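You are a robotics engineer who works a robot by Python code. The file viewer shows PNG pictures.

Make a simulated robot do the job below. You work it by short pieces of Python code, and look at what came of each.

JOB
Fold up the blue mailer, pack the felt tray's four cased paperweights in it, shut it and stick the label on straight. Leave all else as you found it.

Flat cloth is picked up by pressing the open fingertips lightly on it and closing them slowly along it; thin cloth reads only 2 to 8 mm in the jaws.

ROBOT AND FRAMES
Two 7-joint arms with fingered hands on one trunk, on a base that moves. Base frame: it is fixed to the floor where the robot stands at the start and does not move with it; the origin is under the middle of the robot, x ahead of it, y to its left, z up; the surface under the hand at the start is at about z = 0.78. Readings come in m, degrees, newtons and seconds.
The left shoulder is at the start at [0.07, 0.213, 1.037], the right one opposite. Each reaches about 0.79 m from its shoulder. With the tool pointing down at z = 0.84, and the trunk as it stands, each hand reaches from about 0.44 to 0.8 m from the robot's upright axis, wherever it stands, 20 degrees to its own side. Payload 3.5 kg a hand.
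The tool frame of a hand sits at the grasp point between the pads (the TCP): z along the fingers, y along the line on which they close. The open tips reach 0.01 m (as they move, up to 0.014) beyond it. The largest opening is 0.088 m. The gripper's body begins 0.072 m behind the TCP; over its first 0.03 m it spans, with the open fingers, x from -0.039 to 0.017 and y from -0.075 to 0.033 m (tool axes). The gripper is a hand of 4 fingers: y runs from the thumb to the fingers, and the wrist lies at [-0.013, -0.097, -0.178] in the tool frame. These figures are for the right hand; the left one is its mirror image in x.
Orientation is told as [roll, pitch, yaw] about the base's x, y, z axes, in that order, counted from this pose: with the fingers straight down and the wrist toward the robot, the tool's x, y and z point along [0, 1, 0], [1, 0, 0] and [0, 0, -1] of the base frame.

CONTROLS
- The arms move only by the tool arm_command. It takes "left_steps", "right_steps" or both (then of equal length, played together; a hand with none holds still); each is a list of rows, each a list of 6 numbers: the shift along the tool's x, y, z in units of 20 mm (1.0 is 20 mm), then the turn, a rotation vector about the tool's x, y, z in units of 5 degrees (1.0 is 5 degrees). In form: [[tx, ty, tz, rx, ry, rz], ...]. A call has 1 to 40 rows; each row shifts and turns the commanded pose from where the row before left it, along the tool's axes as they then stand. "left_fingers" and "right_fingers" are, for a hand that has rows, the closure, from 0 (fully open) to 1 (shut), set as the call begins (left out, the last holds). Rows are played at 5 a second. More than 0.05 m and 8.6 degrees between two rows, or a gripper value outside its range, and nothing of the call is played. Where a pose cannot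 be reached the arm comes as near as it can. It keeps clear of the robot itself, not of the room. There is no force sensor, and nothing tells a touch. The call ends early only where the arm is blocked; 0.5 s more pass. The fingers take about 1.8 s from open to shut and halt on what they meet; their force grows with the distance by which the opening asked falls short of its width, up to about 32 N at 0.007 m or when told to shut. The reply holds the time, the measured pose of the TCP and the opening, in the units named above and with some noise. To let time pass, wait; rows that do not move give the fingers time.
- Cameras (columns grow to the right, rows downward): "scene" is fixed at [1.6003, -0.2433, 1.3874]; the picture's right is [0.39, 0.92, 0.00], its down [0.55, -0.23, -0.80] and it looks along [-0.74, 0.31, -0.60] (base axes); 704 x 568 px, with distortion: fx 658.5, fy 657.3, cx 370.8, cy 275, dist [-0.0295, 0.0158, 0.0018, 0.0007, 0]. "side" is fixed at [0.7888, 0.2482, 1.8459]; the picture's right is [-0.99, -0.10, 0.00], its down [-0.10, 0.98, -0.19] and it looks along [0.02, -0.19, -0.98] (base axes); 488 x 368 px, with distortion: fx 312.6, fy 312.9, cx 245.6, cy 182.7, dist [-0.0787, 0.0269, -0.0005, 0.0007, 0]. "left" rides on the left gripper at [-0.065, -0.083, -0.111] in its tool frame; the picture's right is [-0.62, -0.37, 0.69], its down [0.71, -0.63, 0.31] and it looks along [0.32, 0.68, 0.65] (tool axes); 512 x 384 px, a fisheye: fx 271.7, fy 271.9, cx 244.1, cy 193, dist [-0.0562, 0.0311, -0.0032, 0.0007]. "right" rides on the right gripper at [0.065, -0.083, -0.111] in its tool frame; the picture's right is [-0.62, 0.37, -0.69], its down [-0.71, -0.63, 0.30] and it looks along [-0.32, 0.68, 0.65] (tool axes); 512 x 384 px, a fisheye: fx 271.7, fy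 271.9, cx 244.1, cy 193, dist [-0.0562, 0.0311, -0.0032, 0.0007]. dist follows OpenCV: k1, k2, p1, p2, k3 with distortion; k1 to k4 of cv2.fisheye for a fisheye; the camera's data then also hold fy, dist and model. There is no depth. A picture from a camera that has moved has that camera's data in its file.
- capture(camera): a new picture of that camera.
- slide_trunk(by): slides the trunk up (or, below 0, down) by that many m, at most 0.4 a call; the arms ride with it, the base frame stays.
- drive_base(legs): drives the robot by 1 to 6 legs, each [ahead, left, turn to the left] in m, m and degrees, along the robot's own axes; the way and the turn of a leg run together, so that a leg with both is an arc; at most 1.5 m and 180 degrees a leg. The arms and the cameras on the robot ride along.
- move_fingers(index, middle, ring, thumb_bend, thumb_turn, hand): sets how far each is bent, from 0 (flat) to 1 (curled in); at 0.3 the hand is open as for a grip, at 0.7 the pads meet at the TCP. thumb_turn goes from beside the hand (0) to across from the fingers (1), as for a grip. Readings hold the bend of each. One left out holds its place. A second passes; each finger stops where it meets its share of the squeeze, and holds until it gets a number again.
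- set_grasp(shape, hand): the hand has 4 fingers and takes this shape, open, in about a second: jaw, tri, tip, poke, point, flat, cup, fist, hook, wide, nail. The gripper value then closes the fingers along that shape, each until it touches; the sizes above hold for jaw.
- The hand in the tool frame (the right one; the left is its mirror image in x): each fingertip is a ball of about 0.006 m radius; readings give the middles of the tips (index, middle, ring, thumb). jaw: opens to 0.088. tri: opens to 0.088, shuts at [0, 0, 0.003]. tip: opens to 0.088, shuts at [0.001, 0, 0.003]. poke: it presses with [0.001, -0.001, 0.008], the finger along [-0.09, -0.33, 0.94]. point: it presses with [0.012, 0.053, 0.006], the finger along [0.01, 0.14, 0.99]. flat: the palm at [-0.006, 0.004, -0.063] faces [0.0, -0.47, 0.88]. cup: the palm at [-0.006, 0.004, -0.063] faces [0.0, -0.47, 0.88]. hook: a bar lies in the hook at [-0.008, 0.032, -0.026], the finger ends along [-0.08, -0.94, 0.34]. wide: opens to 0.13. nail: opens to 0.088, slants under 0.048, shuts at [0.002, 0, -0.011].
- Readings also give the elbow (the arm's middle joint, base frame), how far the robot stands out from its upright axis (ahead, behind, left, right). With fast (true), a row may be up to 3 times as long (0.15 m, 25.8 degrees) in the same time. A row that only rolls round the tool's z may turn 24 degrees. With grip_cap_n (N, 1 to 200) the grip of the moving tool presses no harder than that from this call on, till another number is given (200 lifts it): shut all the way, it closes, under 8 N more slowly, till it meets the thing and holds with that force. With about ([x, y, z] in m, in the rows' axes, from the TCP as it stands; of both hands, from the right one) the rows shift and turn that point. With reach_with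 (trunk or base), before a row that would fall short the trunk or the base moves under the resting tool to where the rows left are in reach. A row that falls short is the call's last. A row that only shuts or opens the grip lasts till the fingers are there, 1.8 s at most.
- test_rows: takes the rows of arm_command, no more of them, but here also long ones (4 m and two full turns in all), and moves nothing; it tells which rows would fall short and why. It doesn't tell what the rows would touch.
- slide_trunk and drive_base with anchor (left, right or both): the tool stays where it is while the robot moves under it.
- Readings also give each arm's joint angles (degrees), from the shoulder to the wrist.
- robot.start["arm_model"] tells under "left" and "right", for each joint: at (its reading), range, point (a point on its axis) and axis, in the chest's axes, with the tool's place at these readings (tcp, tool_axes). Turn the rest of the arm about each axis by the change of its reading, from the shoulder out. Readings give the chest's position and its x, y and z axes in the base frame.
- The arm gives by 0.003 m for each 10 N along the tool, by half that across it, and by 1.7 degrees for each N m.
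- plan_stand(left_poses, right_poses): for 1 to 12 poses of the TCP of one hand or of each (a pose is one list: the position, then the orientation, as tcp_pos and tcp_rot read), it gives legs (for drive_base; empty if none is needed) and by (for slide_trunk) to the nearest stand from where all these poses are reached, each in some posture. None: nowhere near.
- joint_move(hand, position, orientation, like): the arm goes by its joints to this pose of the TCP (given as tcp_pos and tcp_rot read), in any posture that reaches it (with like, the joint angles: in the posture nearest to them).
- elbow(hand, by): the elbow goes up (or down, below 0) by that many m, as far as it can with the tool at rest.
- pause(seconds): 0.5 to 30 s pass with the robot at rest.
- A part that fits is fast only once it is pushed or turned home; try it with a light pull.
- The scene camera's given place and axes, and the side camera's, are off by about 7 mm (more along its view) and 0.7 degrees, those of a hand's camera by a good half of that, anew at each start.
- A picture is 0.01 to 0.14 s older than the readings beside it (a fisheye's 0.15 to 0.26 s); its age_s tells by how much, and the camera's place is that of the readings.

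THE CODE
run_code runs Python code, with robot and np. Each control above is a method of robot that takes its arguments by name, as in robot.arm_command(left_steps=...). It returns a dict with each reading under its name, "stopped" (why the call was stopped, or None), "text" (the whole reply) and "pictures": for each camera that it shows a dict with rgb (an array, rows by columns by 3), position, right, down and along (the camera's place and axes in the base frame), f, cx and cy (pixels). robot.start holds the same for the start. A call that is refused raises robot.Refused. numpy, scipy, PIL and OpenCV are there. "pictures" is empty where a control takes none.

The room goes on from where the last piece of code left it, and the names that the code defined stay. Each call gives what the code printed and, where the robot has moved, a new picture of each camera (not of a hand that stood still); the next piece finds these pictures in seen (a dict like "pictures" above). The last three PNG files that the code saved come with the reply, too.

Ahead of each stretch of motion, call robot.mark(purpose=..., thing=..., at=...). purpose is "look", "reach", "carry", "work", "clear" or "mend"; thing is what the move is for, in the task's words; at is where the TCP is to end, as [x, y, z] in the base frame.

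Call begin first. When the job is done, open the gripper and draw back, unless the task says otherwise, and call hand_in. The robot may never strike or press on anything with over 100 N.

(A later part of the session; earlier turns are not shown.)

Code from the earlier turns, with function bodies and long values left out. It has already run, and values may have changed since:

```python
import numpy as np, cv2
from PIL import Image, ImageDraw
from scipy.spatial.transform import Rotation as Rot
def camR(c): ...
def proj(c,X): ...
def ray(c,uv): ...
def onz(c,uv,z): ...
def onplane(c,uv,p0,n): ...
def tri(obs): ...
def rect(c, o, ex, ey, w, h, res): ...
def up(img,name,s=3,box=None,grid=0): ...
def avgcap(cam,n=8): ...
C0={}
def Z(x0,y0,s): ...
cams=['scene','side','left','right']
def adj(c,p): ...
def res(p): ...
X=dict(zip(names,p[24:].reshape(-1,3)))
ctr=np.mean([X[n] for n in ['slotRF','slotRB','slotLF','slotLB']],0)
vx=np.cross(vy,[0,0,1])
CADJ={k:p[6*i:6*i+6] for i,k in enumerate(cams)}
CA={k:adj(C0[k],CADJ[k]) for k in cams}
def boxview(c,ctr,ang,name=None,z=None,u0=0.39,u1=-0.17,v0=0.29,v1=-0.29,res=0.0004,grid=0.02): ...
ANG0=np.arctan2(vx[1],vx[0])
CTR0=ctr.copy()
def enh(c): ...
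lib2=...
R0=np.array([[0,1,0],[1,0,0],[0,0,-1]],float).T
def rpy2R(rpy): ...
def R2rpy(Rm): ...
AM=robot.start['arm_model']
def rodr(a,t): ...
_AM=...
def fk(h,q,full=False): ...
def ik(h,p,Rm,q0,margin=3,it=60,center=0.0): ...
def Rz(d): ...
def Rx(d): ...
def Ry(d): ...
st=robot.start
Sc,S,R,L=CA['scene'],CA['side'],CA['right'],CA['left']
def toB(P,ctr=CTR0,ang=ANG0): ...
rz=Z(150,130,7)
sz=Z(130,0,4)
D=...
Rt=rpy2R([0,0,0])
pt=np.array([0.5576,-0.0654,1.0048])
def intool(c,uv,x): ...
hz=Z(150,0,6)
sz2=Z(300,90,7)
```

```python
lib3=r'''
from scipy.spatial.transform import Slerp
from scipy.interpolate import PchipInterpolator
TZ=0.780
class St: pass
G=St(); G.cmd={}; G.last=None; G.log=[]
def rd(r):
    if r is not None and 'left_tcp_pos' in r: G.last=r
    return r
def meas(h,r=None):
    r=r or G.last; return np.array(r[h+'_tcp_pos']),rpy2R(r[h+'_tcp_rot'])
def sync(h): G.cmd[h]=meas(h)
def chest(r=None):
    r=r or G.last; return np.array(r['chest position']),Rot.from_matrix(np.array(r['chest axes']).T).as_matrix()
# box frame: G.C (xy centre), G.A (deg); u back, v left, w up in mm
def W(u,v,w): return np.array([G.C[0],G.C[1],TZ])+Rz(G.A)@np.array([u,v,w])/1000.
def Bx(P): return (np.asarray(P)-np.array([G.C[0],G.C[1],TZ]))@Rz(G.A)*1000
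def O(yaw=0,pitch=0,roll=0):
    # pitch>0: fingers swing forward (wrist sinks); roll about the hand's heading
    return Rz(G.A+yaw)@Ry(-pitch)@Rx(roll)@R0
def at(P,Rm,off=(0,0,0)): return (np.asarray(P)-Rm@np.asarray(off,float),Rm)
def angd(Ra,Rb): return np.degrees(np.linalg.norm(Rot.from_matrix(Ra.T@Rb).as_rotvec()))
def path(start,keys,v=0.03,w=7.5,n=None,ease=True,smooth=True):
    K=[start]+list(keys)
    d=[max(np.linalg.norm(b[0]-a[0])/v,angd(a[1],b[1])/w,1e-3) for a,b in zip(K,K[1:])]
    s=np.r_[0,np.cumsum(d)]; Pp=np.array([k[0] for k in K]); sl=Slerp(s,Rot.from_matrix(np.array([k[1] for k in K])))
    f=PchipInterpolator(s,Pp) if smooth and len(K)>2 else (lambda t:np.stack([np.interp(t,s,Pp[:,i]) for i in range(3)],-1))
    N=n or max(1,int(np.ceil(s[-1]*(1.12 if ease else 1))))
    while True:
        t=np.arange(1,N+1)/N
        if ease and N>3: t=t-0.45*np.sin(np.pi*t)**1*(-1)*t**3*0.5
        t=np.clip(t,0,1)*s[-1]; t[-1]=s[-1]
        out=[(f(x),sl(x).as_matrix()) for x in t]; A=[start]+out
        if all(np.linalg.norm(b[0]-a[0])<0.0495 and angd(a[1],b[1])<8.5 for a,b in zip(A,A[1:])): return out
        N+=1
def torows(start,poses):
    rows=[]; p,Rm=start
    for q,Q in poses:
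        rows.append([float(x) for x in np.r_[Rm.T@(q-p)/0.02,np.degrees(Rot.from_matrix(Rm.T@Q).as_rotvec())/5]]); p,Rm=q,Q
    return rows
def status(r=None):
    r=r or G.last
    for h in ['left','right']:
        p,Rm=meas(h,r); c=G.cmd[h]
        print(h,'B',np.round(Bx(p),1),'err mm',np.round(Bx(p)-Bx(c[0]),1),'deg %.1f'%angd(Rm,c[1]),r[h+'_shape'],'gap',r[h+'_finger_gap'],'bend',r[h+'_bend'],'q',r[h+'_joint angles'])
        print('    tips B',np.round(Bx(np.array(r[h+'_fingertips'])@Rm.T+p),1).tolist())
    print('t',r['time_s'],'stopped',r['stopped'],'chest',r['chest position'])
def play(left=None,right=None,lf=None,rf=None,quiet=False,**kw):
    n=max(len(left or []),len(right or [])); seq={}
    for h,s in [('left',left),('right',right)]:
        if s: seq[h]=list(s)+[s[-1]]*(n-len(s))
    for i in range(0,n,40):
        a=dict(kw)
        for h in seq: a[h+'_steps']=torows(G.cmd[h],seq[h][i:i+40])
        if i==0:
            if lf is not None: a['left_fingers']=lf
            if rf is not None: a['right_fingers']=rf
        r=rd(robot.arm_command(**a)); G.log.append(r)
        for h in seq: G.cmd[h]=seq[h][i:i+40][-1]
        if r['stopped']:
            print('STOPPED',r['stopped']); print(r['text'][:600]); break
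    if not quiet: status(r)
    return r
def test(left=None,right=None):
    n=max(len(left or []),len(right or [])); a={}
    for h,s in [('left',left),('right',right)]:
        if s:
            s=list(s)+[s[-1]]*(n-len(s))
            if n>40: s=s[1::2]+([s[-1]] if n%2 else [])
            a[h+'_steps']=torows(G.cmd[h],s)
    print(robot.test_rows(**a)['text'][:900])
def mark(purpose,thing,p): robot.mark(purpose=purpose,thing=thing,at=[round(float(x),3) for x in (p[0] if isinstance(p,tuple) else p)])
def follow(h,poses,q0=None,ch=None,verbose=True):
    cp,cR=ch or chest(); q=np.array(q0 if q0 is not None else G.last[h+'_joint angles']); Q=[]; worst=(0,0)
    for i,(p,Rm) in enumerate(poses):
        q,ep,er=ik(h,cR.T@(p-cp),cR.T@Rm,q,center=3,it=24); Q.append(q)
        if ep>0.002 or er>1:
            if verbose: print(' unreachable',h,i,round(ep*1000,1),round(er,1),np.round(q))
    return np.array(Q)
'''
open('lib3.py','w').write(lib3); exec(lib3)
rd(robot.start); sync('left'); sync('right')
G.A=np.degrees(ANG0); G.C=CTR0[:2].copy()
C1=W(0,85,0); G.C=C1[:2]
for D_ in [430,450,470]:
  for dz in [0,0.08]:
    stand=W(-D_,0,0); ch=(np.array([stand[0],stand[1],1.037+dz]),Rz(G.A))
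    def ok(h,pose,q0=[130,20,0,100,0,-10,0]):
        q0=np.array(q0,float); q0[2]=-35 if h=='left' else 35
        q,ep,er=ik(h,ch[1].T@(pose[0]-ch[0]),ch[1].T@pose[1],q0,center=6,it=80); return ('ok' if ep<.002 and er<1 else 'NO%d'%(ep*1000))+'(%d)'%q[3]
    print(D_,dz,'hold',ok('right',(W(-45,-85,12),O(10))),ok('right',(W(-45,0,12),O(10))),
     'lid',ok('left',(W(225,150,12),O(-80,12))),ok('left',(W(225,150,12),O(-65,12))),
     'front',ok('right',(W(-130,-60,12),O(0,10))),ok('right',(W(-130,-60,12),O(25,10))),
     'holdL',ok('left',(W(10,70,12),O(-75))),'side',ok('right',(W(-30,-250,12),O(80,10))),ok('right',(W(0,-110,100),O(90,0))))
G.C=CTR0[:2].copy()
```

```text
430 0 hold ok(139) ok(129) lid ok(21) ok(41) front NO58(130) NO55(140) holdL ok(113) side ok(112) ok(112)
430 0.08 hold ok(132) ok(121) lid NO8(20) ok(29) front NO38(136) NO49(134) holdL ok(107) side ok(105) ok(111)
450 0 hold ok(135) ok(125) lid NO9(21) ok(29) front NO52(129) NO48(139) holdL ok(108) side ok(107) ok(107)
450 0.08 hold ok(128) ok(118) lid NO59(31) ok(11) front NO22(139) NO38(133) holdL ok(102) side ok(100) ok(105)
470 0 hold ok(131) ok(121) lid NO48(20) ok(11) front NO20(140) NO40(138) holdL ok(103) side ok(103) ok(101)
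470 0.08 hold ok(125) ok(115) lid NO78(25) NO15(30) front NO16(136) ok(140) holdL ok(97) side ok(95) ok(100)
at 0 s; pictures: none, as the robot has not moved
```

```python
lib4=r'''
# ---- mailer model (mm, box frame); hinge lines at mid thickness w=1.5
def _m(P,s): P=np.array(P,float); P[:,1]*=s; return P
PAN={}; HIN={}
PAN['B']=np.array([(-77,-118),(77,-118),(77,118),(-77,118)],float)
PAN['F']=np.array([(-77,-114.5),(-77,114.5),(-151,114.5),(-151,11),(-140,0),(-151,-11),(-151,-114.5)],float); HIN['F']=('B',(-77,0),(0,1))
PAN['K']=np.array([(77,-114.5),(152,-114.5),(152,114.5),(77,114.5)],float); HIN['K']=('B',(77,0),(0,-1))
PAN['T']=np.array([(152,-107),(303,-107),(303,107),(152,107)],float); HIN['T']=('K',(152,0),(0,-1))
PAN['U']=np.array([(303,-102),(352,-102),(365,-96),(370,-84),(370,84),(365,96),(352,102),(303,102)],float); HIN['U']=('T',(303,0),(0,-1))
for n,s in [('L',1),('R',-1)]:
    PAN['F'+n]=_m([(-80.5,114.5),(-81,187),(-133,187),(-146,162),(-149,114.5)],s); HIN['F'+n]=('F',(0,114.5*s),(s,0))
    PAN['K'+n]=_m([(80.5,114.5),(81,187),(134,187),(146,162),(149,114.5)],s); HIN['K'+n]=('K',(0,114.5*s),(s,0))
    PAN['T'+n]=_m([(154,107),(159,123),(170,140),(192,159),(218,173),(271,173),(295,107)],s); HIN['T'+n]=('T',(0,107*s),(s,0))
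    PAN['S'+n]=_m([(-77,118),(77,118),(77,193),(-77,193)],s); HIN['S'+n]=('B',(0,118*s),(s,0))
    PAN['P'+n]=_m([(-73,193),(73,193),(73,200.5),(-73,200.5)],s); HIN['P'+n]=('S'+n,(0,193*s),(s,0))
    PAN['I'+n]=_m([(-72.5,200.5),(72.5,200.5),(70,272.5),(-70,272.5)],s); HIN['I'+n]=('P'+n,(0,200.5*s),(s,0))
def ptf(n,a):
    if n=='B': return np.eye(3),np.zeros(3)
    par,pt,ax=HIN[n]; Rp,tp=ptf(par,a); pt=np.array([pt[0],pt[1],1.5]); Ri=rodr(np.array([ax[0],ax[1],0.]),np.radians(a.get(n,0)))
    return Rp@Ri,Rp@(pt-Ri@pt)+tp
def pp(n,a,u,v,w=1.5):
    Rm,t=ptf(n,a); return Rm@np.array([u,v,w],float)+t
def poly(n,a,w=1.5):
    Rm,t=ptf(n,a); return np.c_[PAN[n],np.full(len(PAN[n]),w)]@Rm.T+t
def Wn(P): return np.array([G.C[0],G.C[1],TZ])+np.atleast_2d(P)@Rz(G.A).T/1000.
def dpoly2(P,Q):
    A=Q; Bq=np.roll(Q,-1,0); E=Bq-A; D=P[:,None]-A[None]
    t=np.clip((D*E).sum(-1)/(E*E).sum(-1),0,1); d=np.linalg.norm(D-t[...,None]*E,axis=-1).min(1)
    c=((A[None,:,1]>P[:,None,1])!=(Bq[None,:,1]>P[:,None,1]))&(P[:,None,0]<A[None,:,0]+(P[:,None,1]-A[None,:,1])*E[None,:,0]/np.where(np.abs(E[None,:,1])<1e-9,1e-9,E[None,:,1]))
    return np.where(c.sum(1)%2==1,0,d)
def dpan(n,a,Pb):
    Rm,t=ptf(n,a); q=(Pb-t)@Rm; return np.hypot(dpoly2(q[:,:2],PAN[n]),q[:,2]-1.5)-1.5
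# ---- hand model (right tool frame, m)
TIP_OPEN=np.array([[0.005,0.049,0.002],[-0.009,0.05,0.003],[-0.023,0.05,0],[0,-0.05,0.001]])
TIP_SHUT=np.array([[0.005,0.006,0.003],[-0.009,0.006,0.003],[-0.023,0.006,0],[0,-0.007,0.003]])
def jaw(c): return TIP_OPEN+(TIP_SHUT-TIP_OPEN)*c
MCP=np.array([[0.011,0.021,-0.066],[-0.007,0.022,-0.068],[-0.026,0.02,-0.069]]); CMC=np.array([-0.002,-0.013,-0.076])
def hand(h,tips):
    tips=np.array(tips,float).copy(); S=[];N=[]
    if h=='left': tips[:,0]*=-1
    def cap(n,a,b,r0,r1,k=5):
        for t in np.linspace(0,1,k): S.append(np.r_[np.array(a)*(1-t)+np.array(b)*t,r0*(1-t)+r1*t]); N.append(n)
    for i,n in enumerate(['idx','mid','ring']):
        d=tips[i]-MCP[i]; l=np.linalg.norm(d); Lf=[0.0755,0.078,0.076][i]; nn=np.array([0,d[2],-d[1]])/l
        hb=np.sqrt(max(Lf**2-l*l,0))/2*0.75; pip=MCP[i]+d*0.48+nn*hb
        cap(n,MCP[i],pip,0.009,0.008); cap(n,pip,tips[i],0.008,0.006,6); N[-1]=n+'T'
    d=tips[3]-CMC; l=np.linalg.norm(d); nn=np.array([0,-d[2],d[1]])/l; hb=np.sqrt(max(0.0865**2-l*l,0))/2*0.75; mc=CMC+d*0.5+nn*hb
    cap('thb',CMC,mc,0.017,0.010); cap('th',mc,tips[3],0.009,0.006,6); N[-1]='thT'
    for x in [0.002,-0.009,-0.021]: cap('palm',(x,0.012,-0.076),(-0.012+(x+0.009)*0.6,-0.04,-0.11),0.016,0.024,4)
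    cap('wrist',(-0.013,-0.064,-0.134),(-0.013,-0.097,-0.178),0.038,0.044,3)
    cap('brk',(0.01,-0.07,-0.125),(0.065,-0.088,-0.118),0.007,0.007,5); cap('cam',(0.068,-0.09,-0.118),(0.068,-0.09,-0.118),0.021,0.021,1)
    S=np.array(S)
    if h=='left': S[:,0]*=-1
    return S,np.array(N)
def tipsof(h,t):
    t=np.array(t,float).copy()
    if h=='left': t[:,0]*=-1
    return t
def spheres(h,pose,tips,q=None,ch=None):
    S,N=hand(h,tips); P=S[:,:3]@pose[1].T+pose[0]; r=S[:,3]
    if q is not None:
        cp,cR=ch or chest(); _,_,pts,_=fk(h,q,True); pts=pts@cR.T+cp
        A=np.array([pts[5]*(1-t)+pts[4]*t for t in (.5,1)]+[pts[4]*(1-t)+pts[3]*t for t in (.25,.5,.75,1)])
        P=np.vstack([P,A]); r=np.r_[r,[.044,.048,.05,.055,.055,.06]]; N=np.r_[N,['arm']*6]
    return P,r,N
def dbox(P,c,Rm,hs):
    q=np.abs((P-c)@Rm)-hs; return np.linalg.norm(np.maximum(q,0),axis=1)+np.minimum(q.max(1),0)
OBS={}
def clear(h,poses,tips,angs=None,arm=True,ch=None,q0=None,skip=(),thr=12,other=None):
    Q=follow(h,poses,q0,ch) if arm else [None]*len(poses); best={}
    for i,ps in enumerate(poses):
        tp=tips(i) if callable(tips) else tips
        P,r,N=spheres(h,ps,tp,Q[i],ch); D={k:(dbox(P,*o)-r)*1000 for k,o in OBS.items()}
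        a=angs(i) if callable(angs) else angs
        if a is not None:
            Pb=Bx(P)
            for n in PAN: D[n]=dpan(n,a,Pb)-r*1000
        if other is not None:
            P2,r2,N2=other(i) if callable(other) else other
            D['other']=(np.linalg.norm(P[:,None]-P2[None],axis=-1)-r[:,None]-r2[None]).min(1)*1000
        for k,d in D.items():
            for part in set(N):
                if (k,part) in skip or k in skip or part in skip: continue
                m=d[N==part].min()
                if m<best.get((k,part),(thr if k!='other' else 30,))[0]: best[(k,part)]=(m,i)
    print(h,'clear:',', '.join('%s/%s %.0f@%d'%(k[0],k[1],v[0],v[1]) for k,v in sorted(best.items(),key=lambda x:x[1][0])) or 'free')
    if arm: print('   q end',np.round(Q[-1]),'min margin',np.round(np.minimum(Q-_AM[h]['rng'][:,0],_AM[h]['rng'][:,1]-Q).min(0)))
    return Q
HADJ={}
def cam(name,c=None):
    c=c or seen[name]
    if name in ('scene','side'): return adj(c,CADJ[name])
    Rm=camR(c).T; p=HADJ[name]; return adj(c,np.r_[Rm@p[:3],Rm@p[3:]])
def overlay(c,a,name=None,s=3,box=None,only=None,pts=None,gain=1.0,grid=20,w=1.5):
    rgb=np.clip(c['rgb']*gain,0,255).astype(np.uint8)
    im=up(rgb,None,s,box,grid); d=ImageDraw.Draw(im); x0,y0=(box[0],box[1]) if box else (0,0)
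    f=lambda P:[tuple(x) for x in (proj(c,P)-[x0,y0]+.5)*s]
    if a is not None:
      for n in (only or PAN):
        Q=Wn(poly(n,a,w)); Q=np.vstack([np.linspace(A,B_,8) for A,B_ in zip(Q,np.roll(Q,-1,0))])
        if c['model']=='fisheye' and (((Q-c['position'])@c['along'])<0).any(): continue
        d.line(f(Q),fill=(255,60,60),width=1)
    if pts is not None:
        for x,y in f(np.atleast_2d(pts)): d.ellipse([x-3,y-3,x+3,y+3],outline=(0,255,0))
    if name: im.save(name)
    return im
'''
open('lib4.py','w').write(lib4); exec(lib4)
for k in ['left','right']:
    Rm=camR(C0[k]).T; HADJ[k]=np.r_[Rm.T@CADJ[k][:3],Rm.T@CADJ[k][3:]]
R,S,Sc=CA['right'],CA['side'],CA['scene']
# obstacles
cTL=X['cardTL']; cTR,_=tri([(R,(405,153)),(S,(158.6,16.5))]); cBL=onz(S,[(250.5,153)],0.783)[0]
ex=cTR-cTL; w_=np.linalg.norm(ex); ex/=w_; ey=cBL-cTL; ey-=ex*(ex@ey); h_=np.linalg.norm(ey); ey/=h_
OBS['card']=(cTL+ex*w_/2+ey*h_/2,np.array([ex,ey,np.cross(ex,ey)]).T,np.array([w_/2,h_/2,0.003]))
CARD=(cTL,ex,ey,w_,h_)
dt=onz(R,[rz(62,303),rz(575,385),rz(648,912),rz(110,930)],0.853); print('disp top',np.round(dt,3),toB(dt))
e1=(dt[1]-dt[0]+dt[2]-dt[3]); e1/=np.linalg.norm(e1); e2=np.cross([0,0,1],e1)
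OBS['disp']=(np.r_[dt.mean(0)[:2],0.817],np.array([e1,e2,[0,0,1]]).T,np.array([np.linalg.norm(dt[1]-dt[0])/2+.003,np.linalg.norm(dt[3]-dt[0])/2+.003,0.038]))
lb=onz(R,[rz(183,453),rz(526,494),rz(250,1137)],0.855); print('label',np.round(lb,4),np.linalg.norm(lb[1]-lb[0]),np.linalg.norm(lb[2]-lb[0]))
OBS['label']=((lb[1]+lb[2])/2,np.array([e1,e2,[0,0,1]]).T,np.array([0.04,0.058,0.003]))
tx=np.array([np.cos(np.radians(18.3)),np.sin(np.radians(18.3)),0]); ty=np.cross([0,0,1],tx)
OBS['table']=(np.array([0.347,0.466,0.765])+tx*0.298-ty*0.588,np.array([tx,ty,[0,0,1]]).T,np.array([0.298,0.588,0.015]))
overlay(Sc,{},'a.png',3,(270,120,700,360),w=3)
```

```text
disp top [[ 0.666 -0.022  0.853]
 [ 0.748 -0.11   0.853]
 [ 0.666 -0.183  0.853]
 [ 0.589 -0.093  0.853]] [[-165. -201.   73.]
 [-133. -316.   73.]
 [-239. -344.   73.]
 [-267. -228.   73.]]
label [[ 0.6624 -0.0547  0.855 ]
 [ 0.7151 -0.1127  0.855 ]
 [ 0.5761 -0.1315  0.855 ]] 0.07843749664839249 0.11552507781777784
at 0 s; pictures: a.png
```

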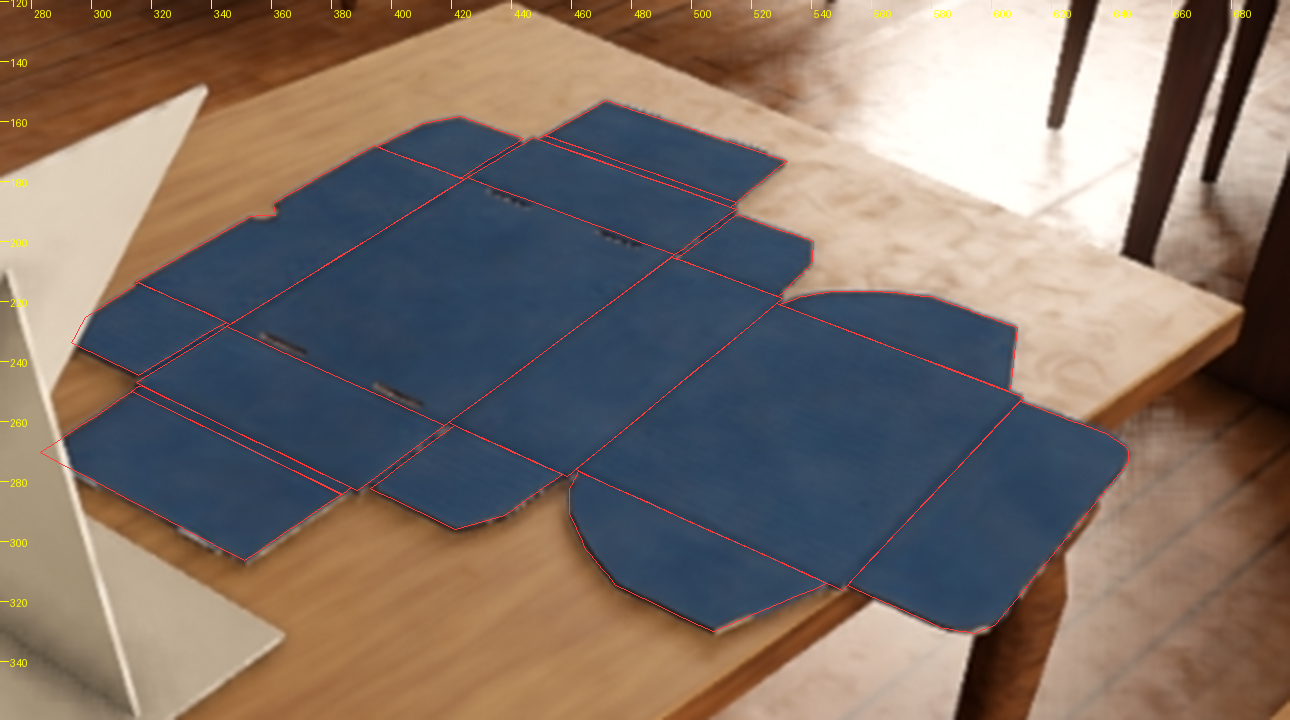

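```python
def leg_to(xy,head):
    cp,cR=chest(); h0=np.degrees(np.arctan2(cR[1,0],cR[0,0])); th=np.radians(head-h0)
    d=(Rz(-h0)@np.r_[np.asarray(xy[:2])-cp[:2],0])[:2]
    M=np.array([[np.sin(th),-(1-np.cos(th))],[1-np.cos(th),np.sin(th)]])/th if abs(th)>1e-4 else np.eye(2)
    v=np.linalg.solve(M,d); return [round(float(v[0]),4),round(float(v[1]),4),round(float(head-h0),2)]
stand=W(-542,85,0); lg=leg_to(stand,G.A); print(stand,lg)
mark('reach','blue mailer',W(15,55,12))
r=rd(robot.drive_base(legs=[lg])); print(r['text'])
sync('left'); sync('right')
r=rd(robot.set_grasp(shape='nail',hand='right')); print(r['text'])
```

```text
[0.20021481 0.05878505 0.78      ] [0.2071, 0.0107, 27.37]
time_s: 1.9
left_tcp_pos: [0.4202, 0.5767, 0.8965]
left_tcp_rot: [0.0, -0.1, 27.1]
left_finger_gap: 0.0878
left_shape: jaw
left_bend: [0.3, 0.3, 0.3, 0.3, 0.97]
left_fingertips: [[-0.0054, 0.049, 0.0014], [0.0094, 0.0496, 0.0033], [0.0224, 0.0502, -0.0003], [0.0002, -0.0507, 0.0009]]
left_joint angles: [164.5, 14.0, -31.5, 126.9, -16.9, -1.0, -29.9]
left_elbow: [0.21, 0.4027, 1.3018]
right_tcp_pos: [0.7196, 0.2521, 1.0064]
right_tcp_rot: [-0.2, -0.1, 27.1]
right_finger_gap: 0.0875
right_shape: jaw
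right_bend: [0.3, 0.3, 0.3, 0.3, 0.97]
right_fingertips: [[0.0044, 0.0488, 0.0021], [-0.0091, 0.0504, 0.0028], [-0.0221, 0.0498, 0.0002], [-0.0002, -0.0497, 0.0015]]
right_joint angles: [144.9, 9.9, 50.8, 91.8, 53.5, -16.4, -8.9]
right_elbow: [0.5319, -0.0397, 1.2672]
trunk travel left (down, up): [-0.6, 0.24]
robot x, y, heading: [0.1924, 0.0573, 27.1]
stands out: [0.619, 0.265, 0.425, 0.311]
chest position: [0.1961, 0.0586, 1.0367]
chest axes: [[0.8903, 0.4554, -0.0008], [-0.4554, 0.8903, -0.0002], [0.0006, 0.0005, 1.0]]
time_s: 2.8
left_tcp_pos: [0.4216, 0.5782, 0.8952]
left_tcp_rot: [-0.1, 0.1, 27.1]
left_finger_gap: 0.0878
left_shape: jaw
left_bend: [0.3, 0.3, 0.3, 0.3, 0.97]
left_fingertips: [[-0.0054, 0.049, 0.0014], [0.0094, 0.0496, 0.0033], [0.0224, 0.0502, -0.0003], [0.0002, -0.0507, 0.0009]]
left_joint angles: [164.4, 14.1, -31.5, 126.7, -16.9, -1.2, -29.8]
left_elbow: [0.209, 0.4001, 1.3013]
right_tcp_pos: [0.7216, 0.2543, 1.0042]
right_tcp_rot: [-0.2, 0.0, 27.1]
right_finger_gap: 0.0877
right_shape: nail
right_bend: [0.3, 0.92, 0.91, 0.33, 0.97]
right_fingertips: [[0.0017, 0.0494, 0.0019], [-0.0069, -0.0025, -0.0386], [-0.0217, -0.0059, -0.041], [-0.0002, -0.0497, 0.0015]]
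right_joint angles: [144.8, 9.8, 50.7, 91.6, 53.5, -16.5, -9.0]
right_elbow: [0.5329, -0.0407, 1.2652]
trunk travel left (down, up): [-0.6, 0.24]
robot x, y, heading: [0.1926, 0.0573, 27.1]
stands out: [0.614, 0.265, 0.426, 0.309]
chest position: [0.1972, 0.0605, 1.0364]
chest axes: [[0.8903, 0.4554, -0.003], [-0.4554, 0.8903, -0.0009], [0.0022, 0.0022, 1.0]]
at 3 s; pictures: scene, right, left, side
```

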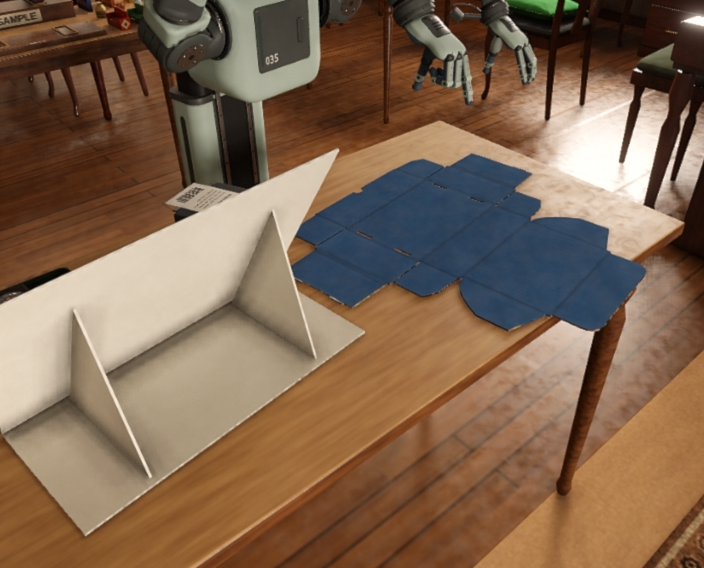

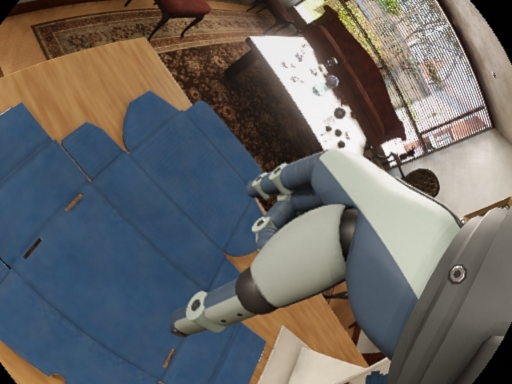

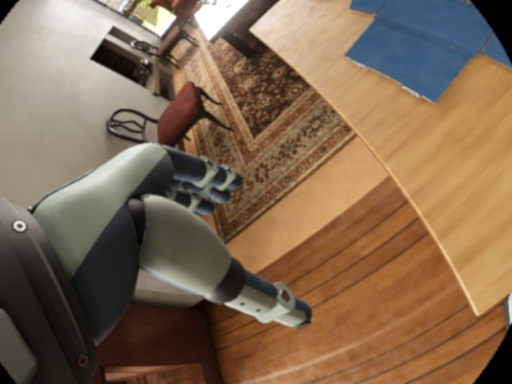

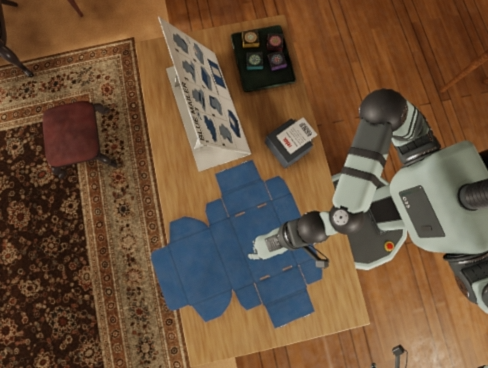

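```python
rd(robot.pause(seconds=0.5)) if False else None
sync('left'); sync('right')
cr,_=avgcap('right',4); cl,_=avgcap('left',4); V1={'right':cr,'left':cl}
overlay(cam('right',cr),{},'a.png',3,w=3); overlay(cam('left',cl),{},'b.png',3,w=3)
status()
NAIL=np.array([[0.002,0.028,0.0],[-0.007,-0.0025,-0.0386],[-0.0217,-0.006,-0.041],[0,-0.028,0.0]])
kl=[(W(-20,250,100),O(-35)),(W(15,70,45),O(-72)),(W(15,55,18),O(-75))]
kr=[(W(-90,-20,150),O(3,3)),(W(-135,15,45),O(5,8))]
pl=path(G.cmd['left'],kl); pr=path(G.cmd['right'],kr,n=len(pl)-4); pr+= [pr[-1]]*4
print(len(pl))
Ql=follow('left',pl)
clear('right',pr,NAIL,{},other=lambda i:spheres('left',pl[i],jaw(0),Ql[i]))
clear('left',pl,jaw(0),{})
test(pl,pr)
```

```text
left B [-106.6  444.5  115.2] err mm [0. 0. 0.] deg 0.0 jaw gap 0.0878 bend [0.3, 0.3, 0.3, 0.3, 0.97] q [164.4, 14.1, -31.5, 126.7, -16.9, -1.2, -29.8]
    tips B [[-57.7, 438.9, 113.7], [-57.0, 453.7, 111.8], [-56.3, 466.7, 115.4], [-157.3, 445.0, 114.4]]
right B [ 10.9  19.  224.2] err mm [0. 0. 0.] deg 0.0 nail gap 0.0877 bend [0.3, 0.92, 0.91, 0.33, 0.97] q [144.8, 9.8, 50.7, 91.6, 53.5, -16.5, -9.0]
    tips B [[60.3, 20.4, 222.3], [8.4, 12.2, 262.8], [4.9, -2.6, 265.3], [-38.8, 19.0, 222.7]]
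t 2.8 stopped None chest [0.1972, 0.0605, 1.0364]
17
right clear: free
   q end [133.   5.  51. 139.  60.  32.  32.] min margin [ 24.  28.  89.   5.  23.  82. 140.]
left clear: B/midT 6@16, B/idxT 7@16, B/thT 8@16, B/ringT 9@16, table/midT 9@16, table/idxT 10@16, table/thT 11@16
   q end [117.  -2.  22.  74. -17. -27. -55.] min margin [ 10.  21. 117.  19.  54.  88. 117.]
every row is in reach
left fingertips at the last pose, as now bent (base frame): [[0.737, 0.248, 0.797], [0.748, 0.256, 0.796], [0.759, 0.266, 0.799], [0.674, 0.324, 0.798]]
right fingertips at the last pose, as now bent (base frame): [[0.633, 0.209, 0.832], [0.589, 0.172, 0.864], [0.594, 0.158, 0.867], [0.551, 0.156, 0.819]]
at 3 s; pictures: scene, side, a.png, b.png
```

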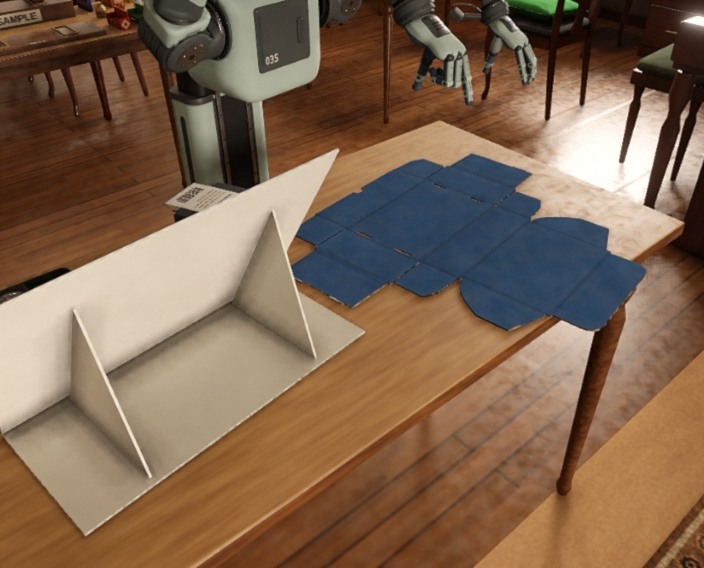

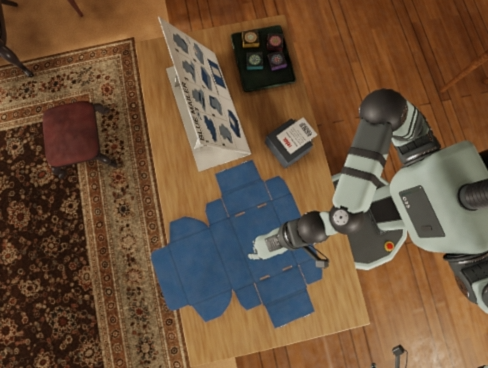

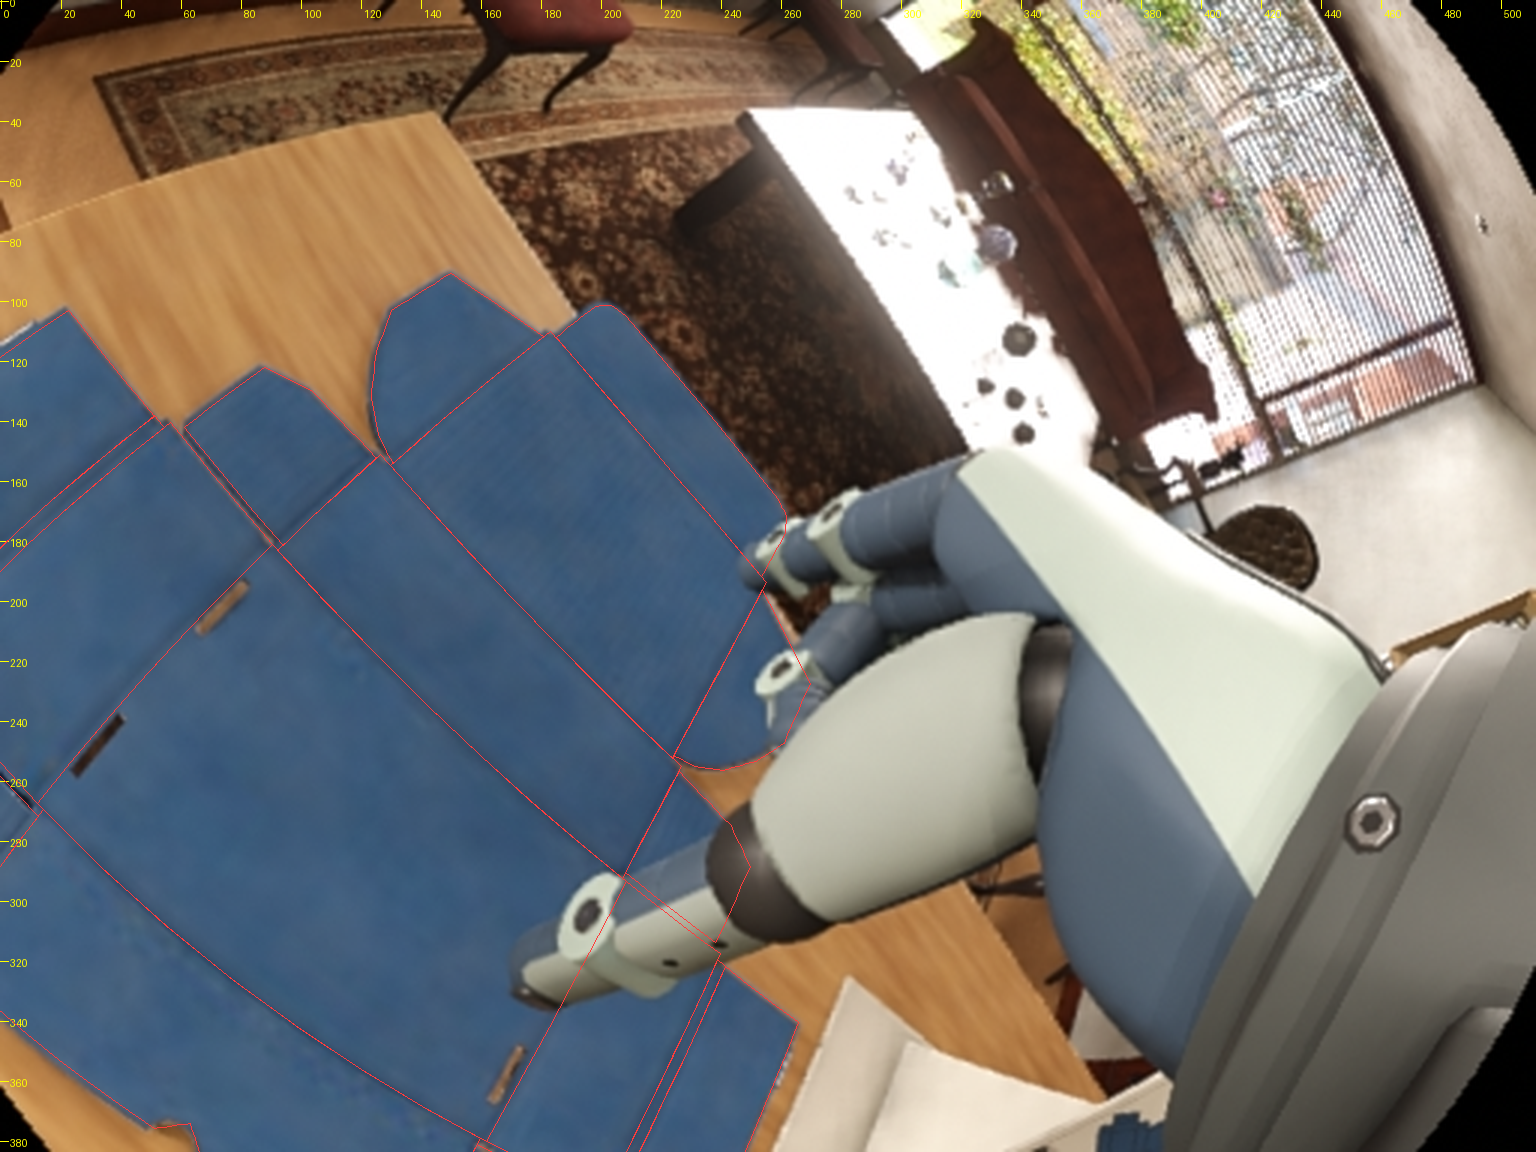

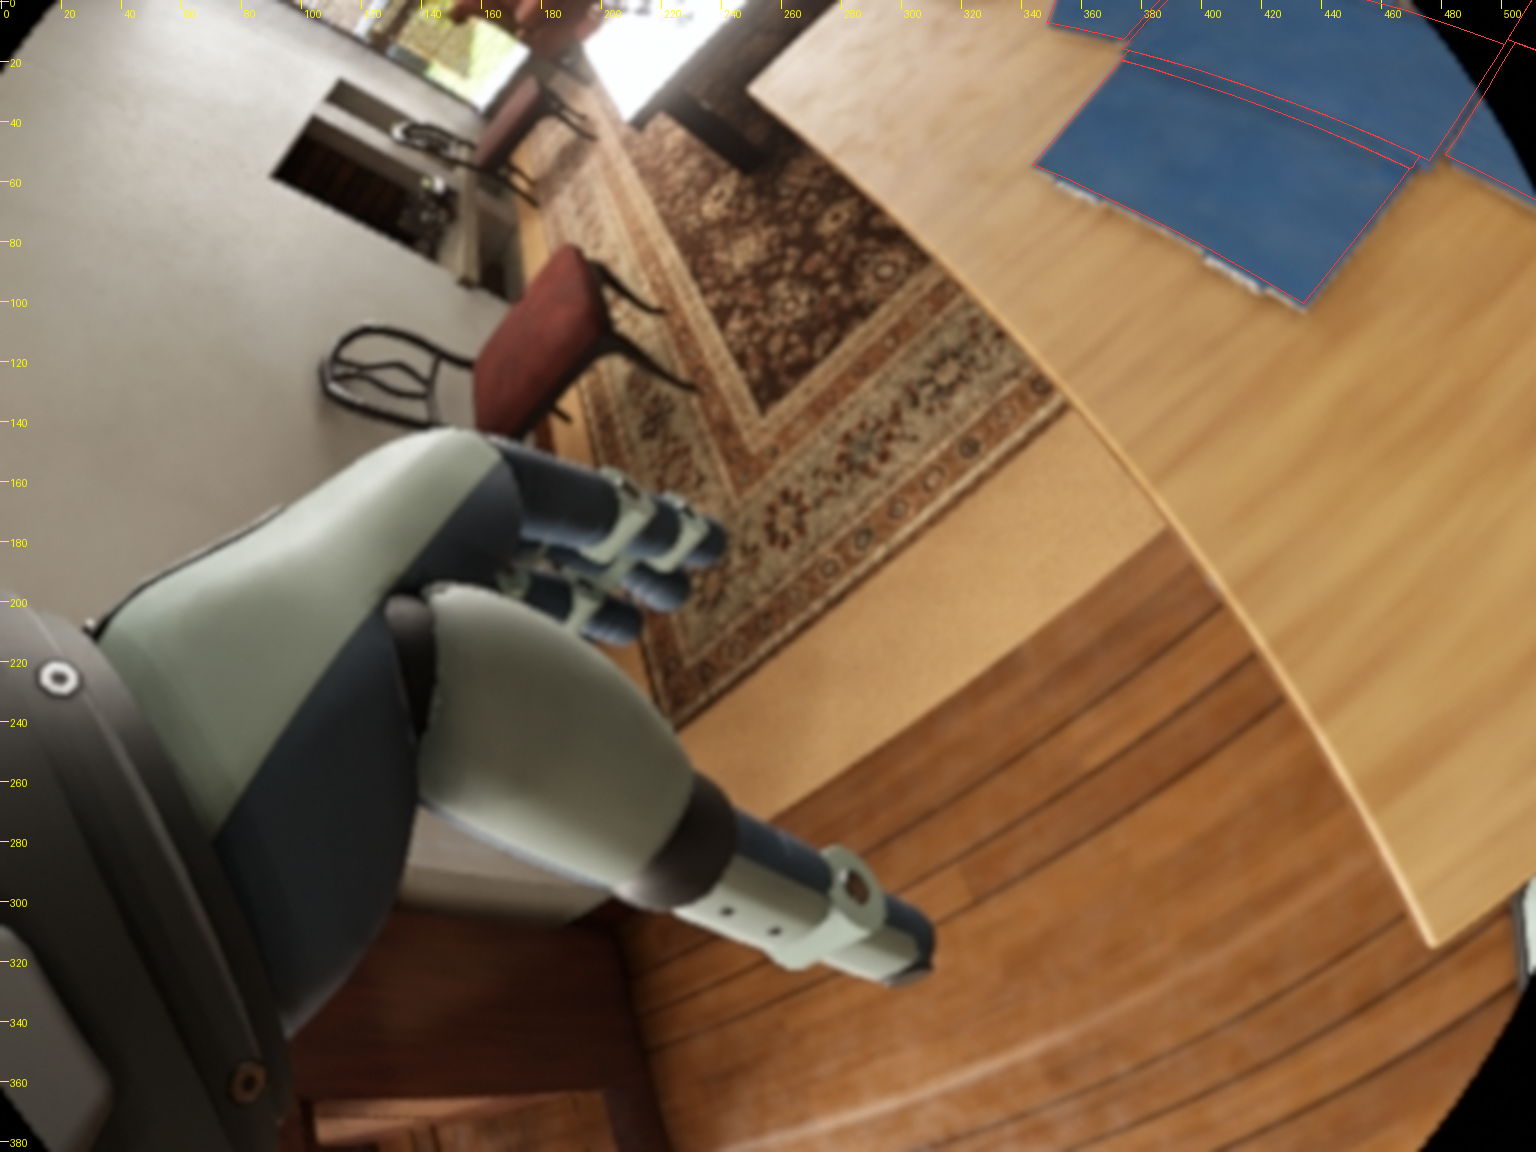

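```python
mark('reach','blue mailer',pl[-1])
r=play(pl,pr,rf=0.52)
print(r['right_fingertips'],r['left_fingertips'])
print(r['pictures'].keys())
up(r['pictures']['right']['rgb'],'a.png',6,(130,130,370,350),grid=10)
up(r['pictures']['scene']['rgb'],'b.png',6,(300,60,540,260),grid=10)
```

```text
left B [14.3 54.2 18. ] err mm [-0.7 -0.8  0. ] deg 0.4 jaw gap 0.0878 bend [0.3, 0.3, 0.3, 0.3, 0.97] q [119.3, -10.7, 6.3, 72.9, -34.3, -22.2, -42.2]
    tips B [[21.9, 5.5, 16.4], [36.3, 8.8, 14.6], [49.0, 11.6, 18.2], [1.2, 103.2, 17.3]]
right B [-136.    12.9   46.2] err mm [-1.  -2.1  1.2] deg 0.6 nail gap 0.0432 bend [0.57, 0.93, 0.95, 0.38, 1.0] q [135.9, 3.3, 48.4, 140.1, 55.8, 32.2, 32.5]
    tips B [[-111.4, 15.6, 59.7], [-143.4, 4.2, 84.4], [-146.4, -9.6, 90.7], [-165.2, 10.2, 54.4]]
t 7.5 stopped None chest [0.1985, 0.0598, 1.0372]
[[0.0005, 0.0263, -0.0101], [-0.0077, -0.003, -0.039], [-0.0212, -0.0063, -0.0459], [0.0, -0.028, -0.0121]] [[-0.0054, 0.049, 0.0014], [0.0094, 0.0496, 0.0033], [0.0224, 0.0502, -0.0003], [0.0002, -0.0507, 0.0009]]
dict_keys([])
Traceback (most recent call last):
  File "code14", line 6, in <module>
    up(r['pictures']['right']['rgb'],'a.png',6,(130,130,370,350),grid=10)
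       ~~~~~~~~~~~~~^^^^^^^^^
KeyError: 'right'
at 7 s; pictures: scene, right, left, side
```

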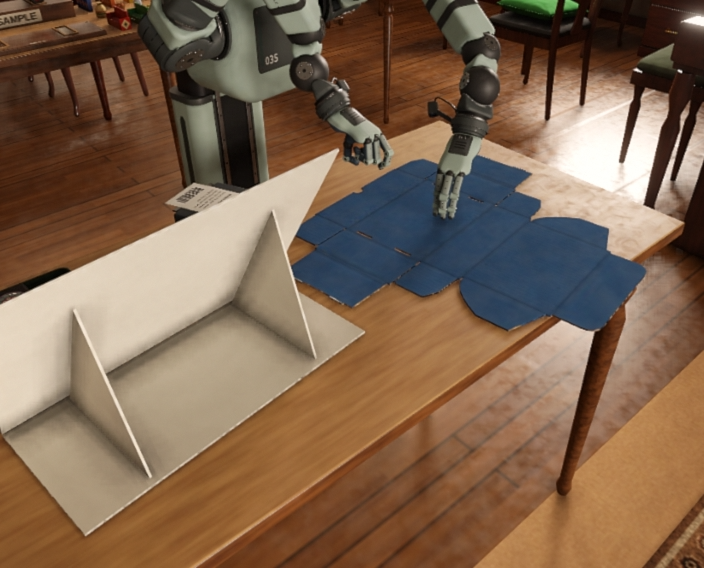

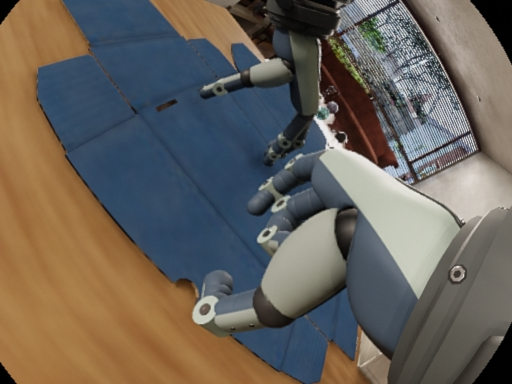

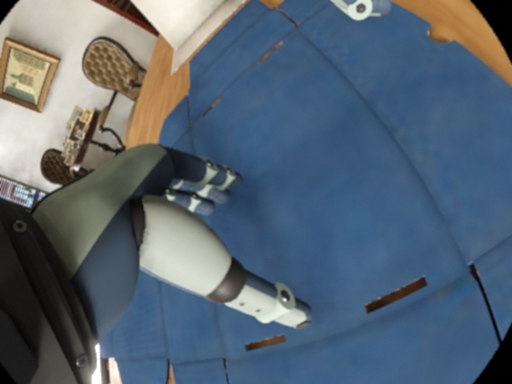

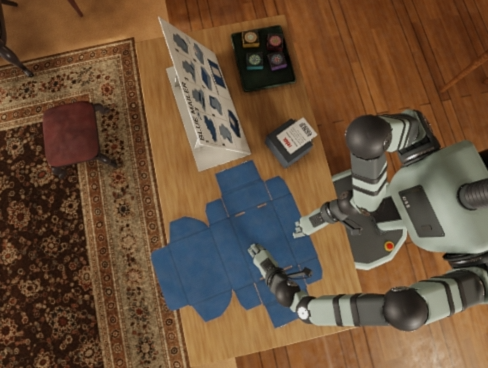

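```python
cr,_=avgcap('right',5); cl,_=avgcap('left',5); cs,_=avgcap('scene',5)
V2={'right':cr,'left':cl,'scene':cs}
p,Rm=meas('right'); tips=np.array(G.last['right_fingertips'])@Rm.T+p
overlay(cam('right',cr),{},'a.png',7,(150,140,340,360),pts=tips,grid=10,w=3)
overlay(cam('scene',cs),None,'b.png',12,(325,110,405,185),pts=tips,grid=10,gain=1.3)
overlay(cam('left',cl),{},'c.png',3,w=3,pts=tips)
```

```text
at 7 s; pictures: a.png, b.png, c.png
```

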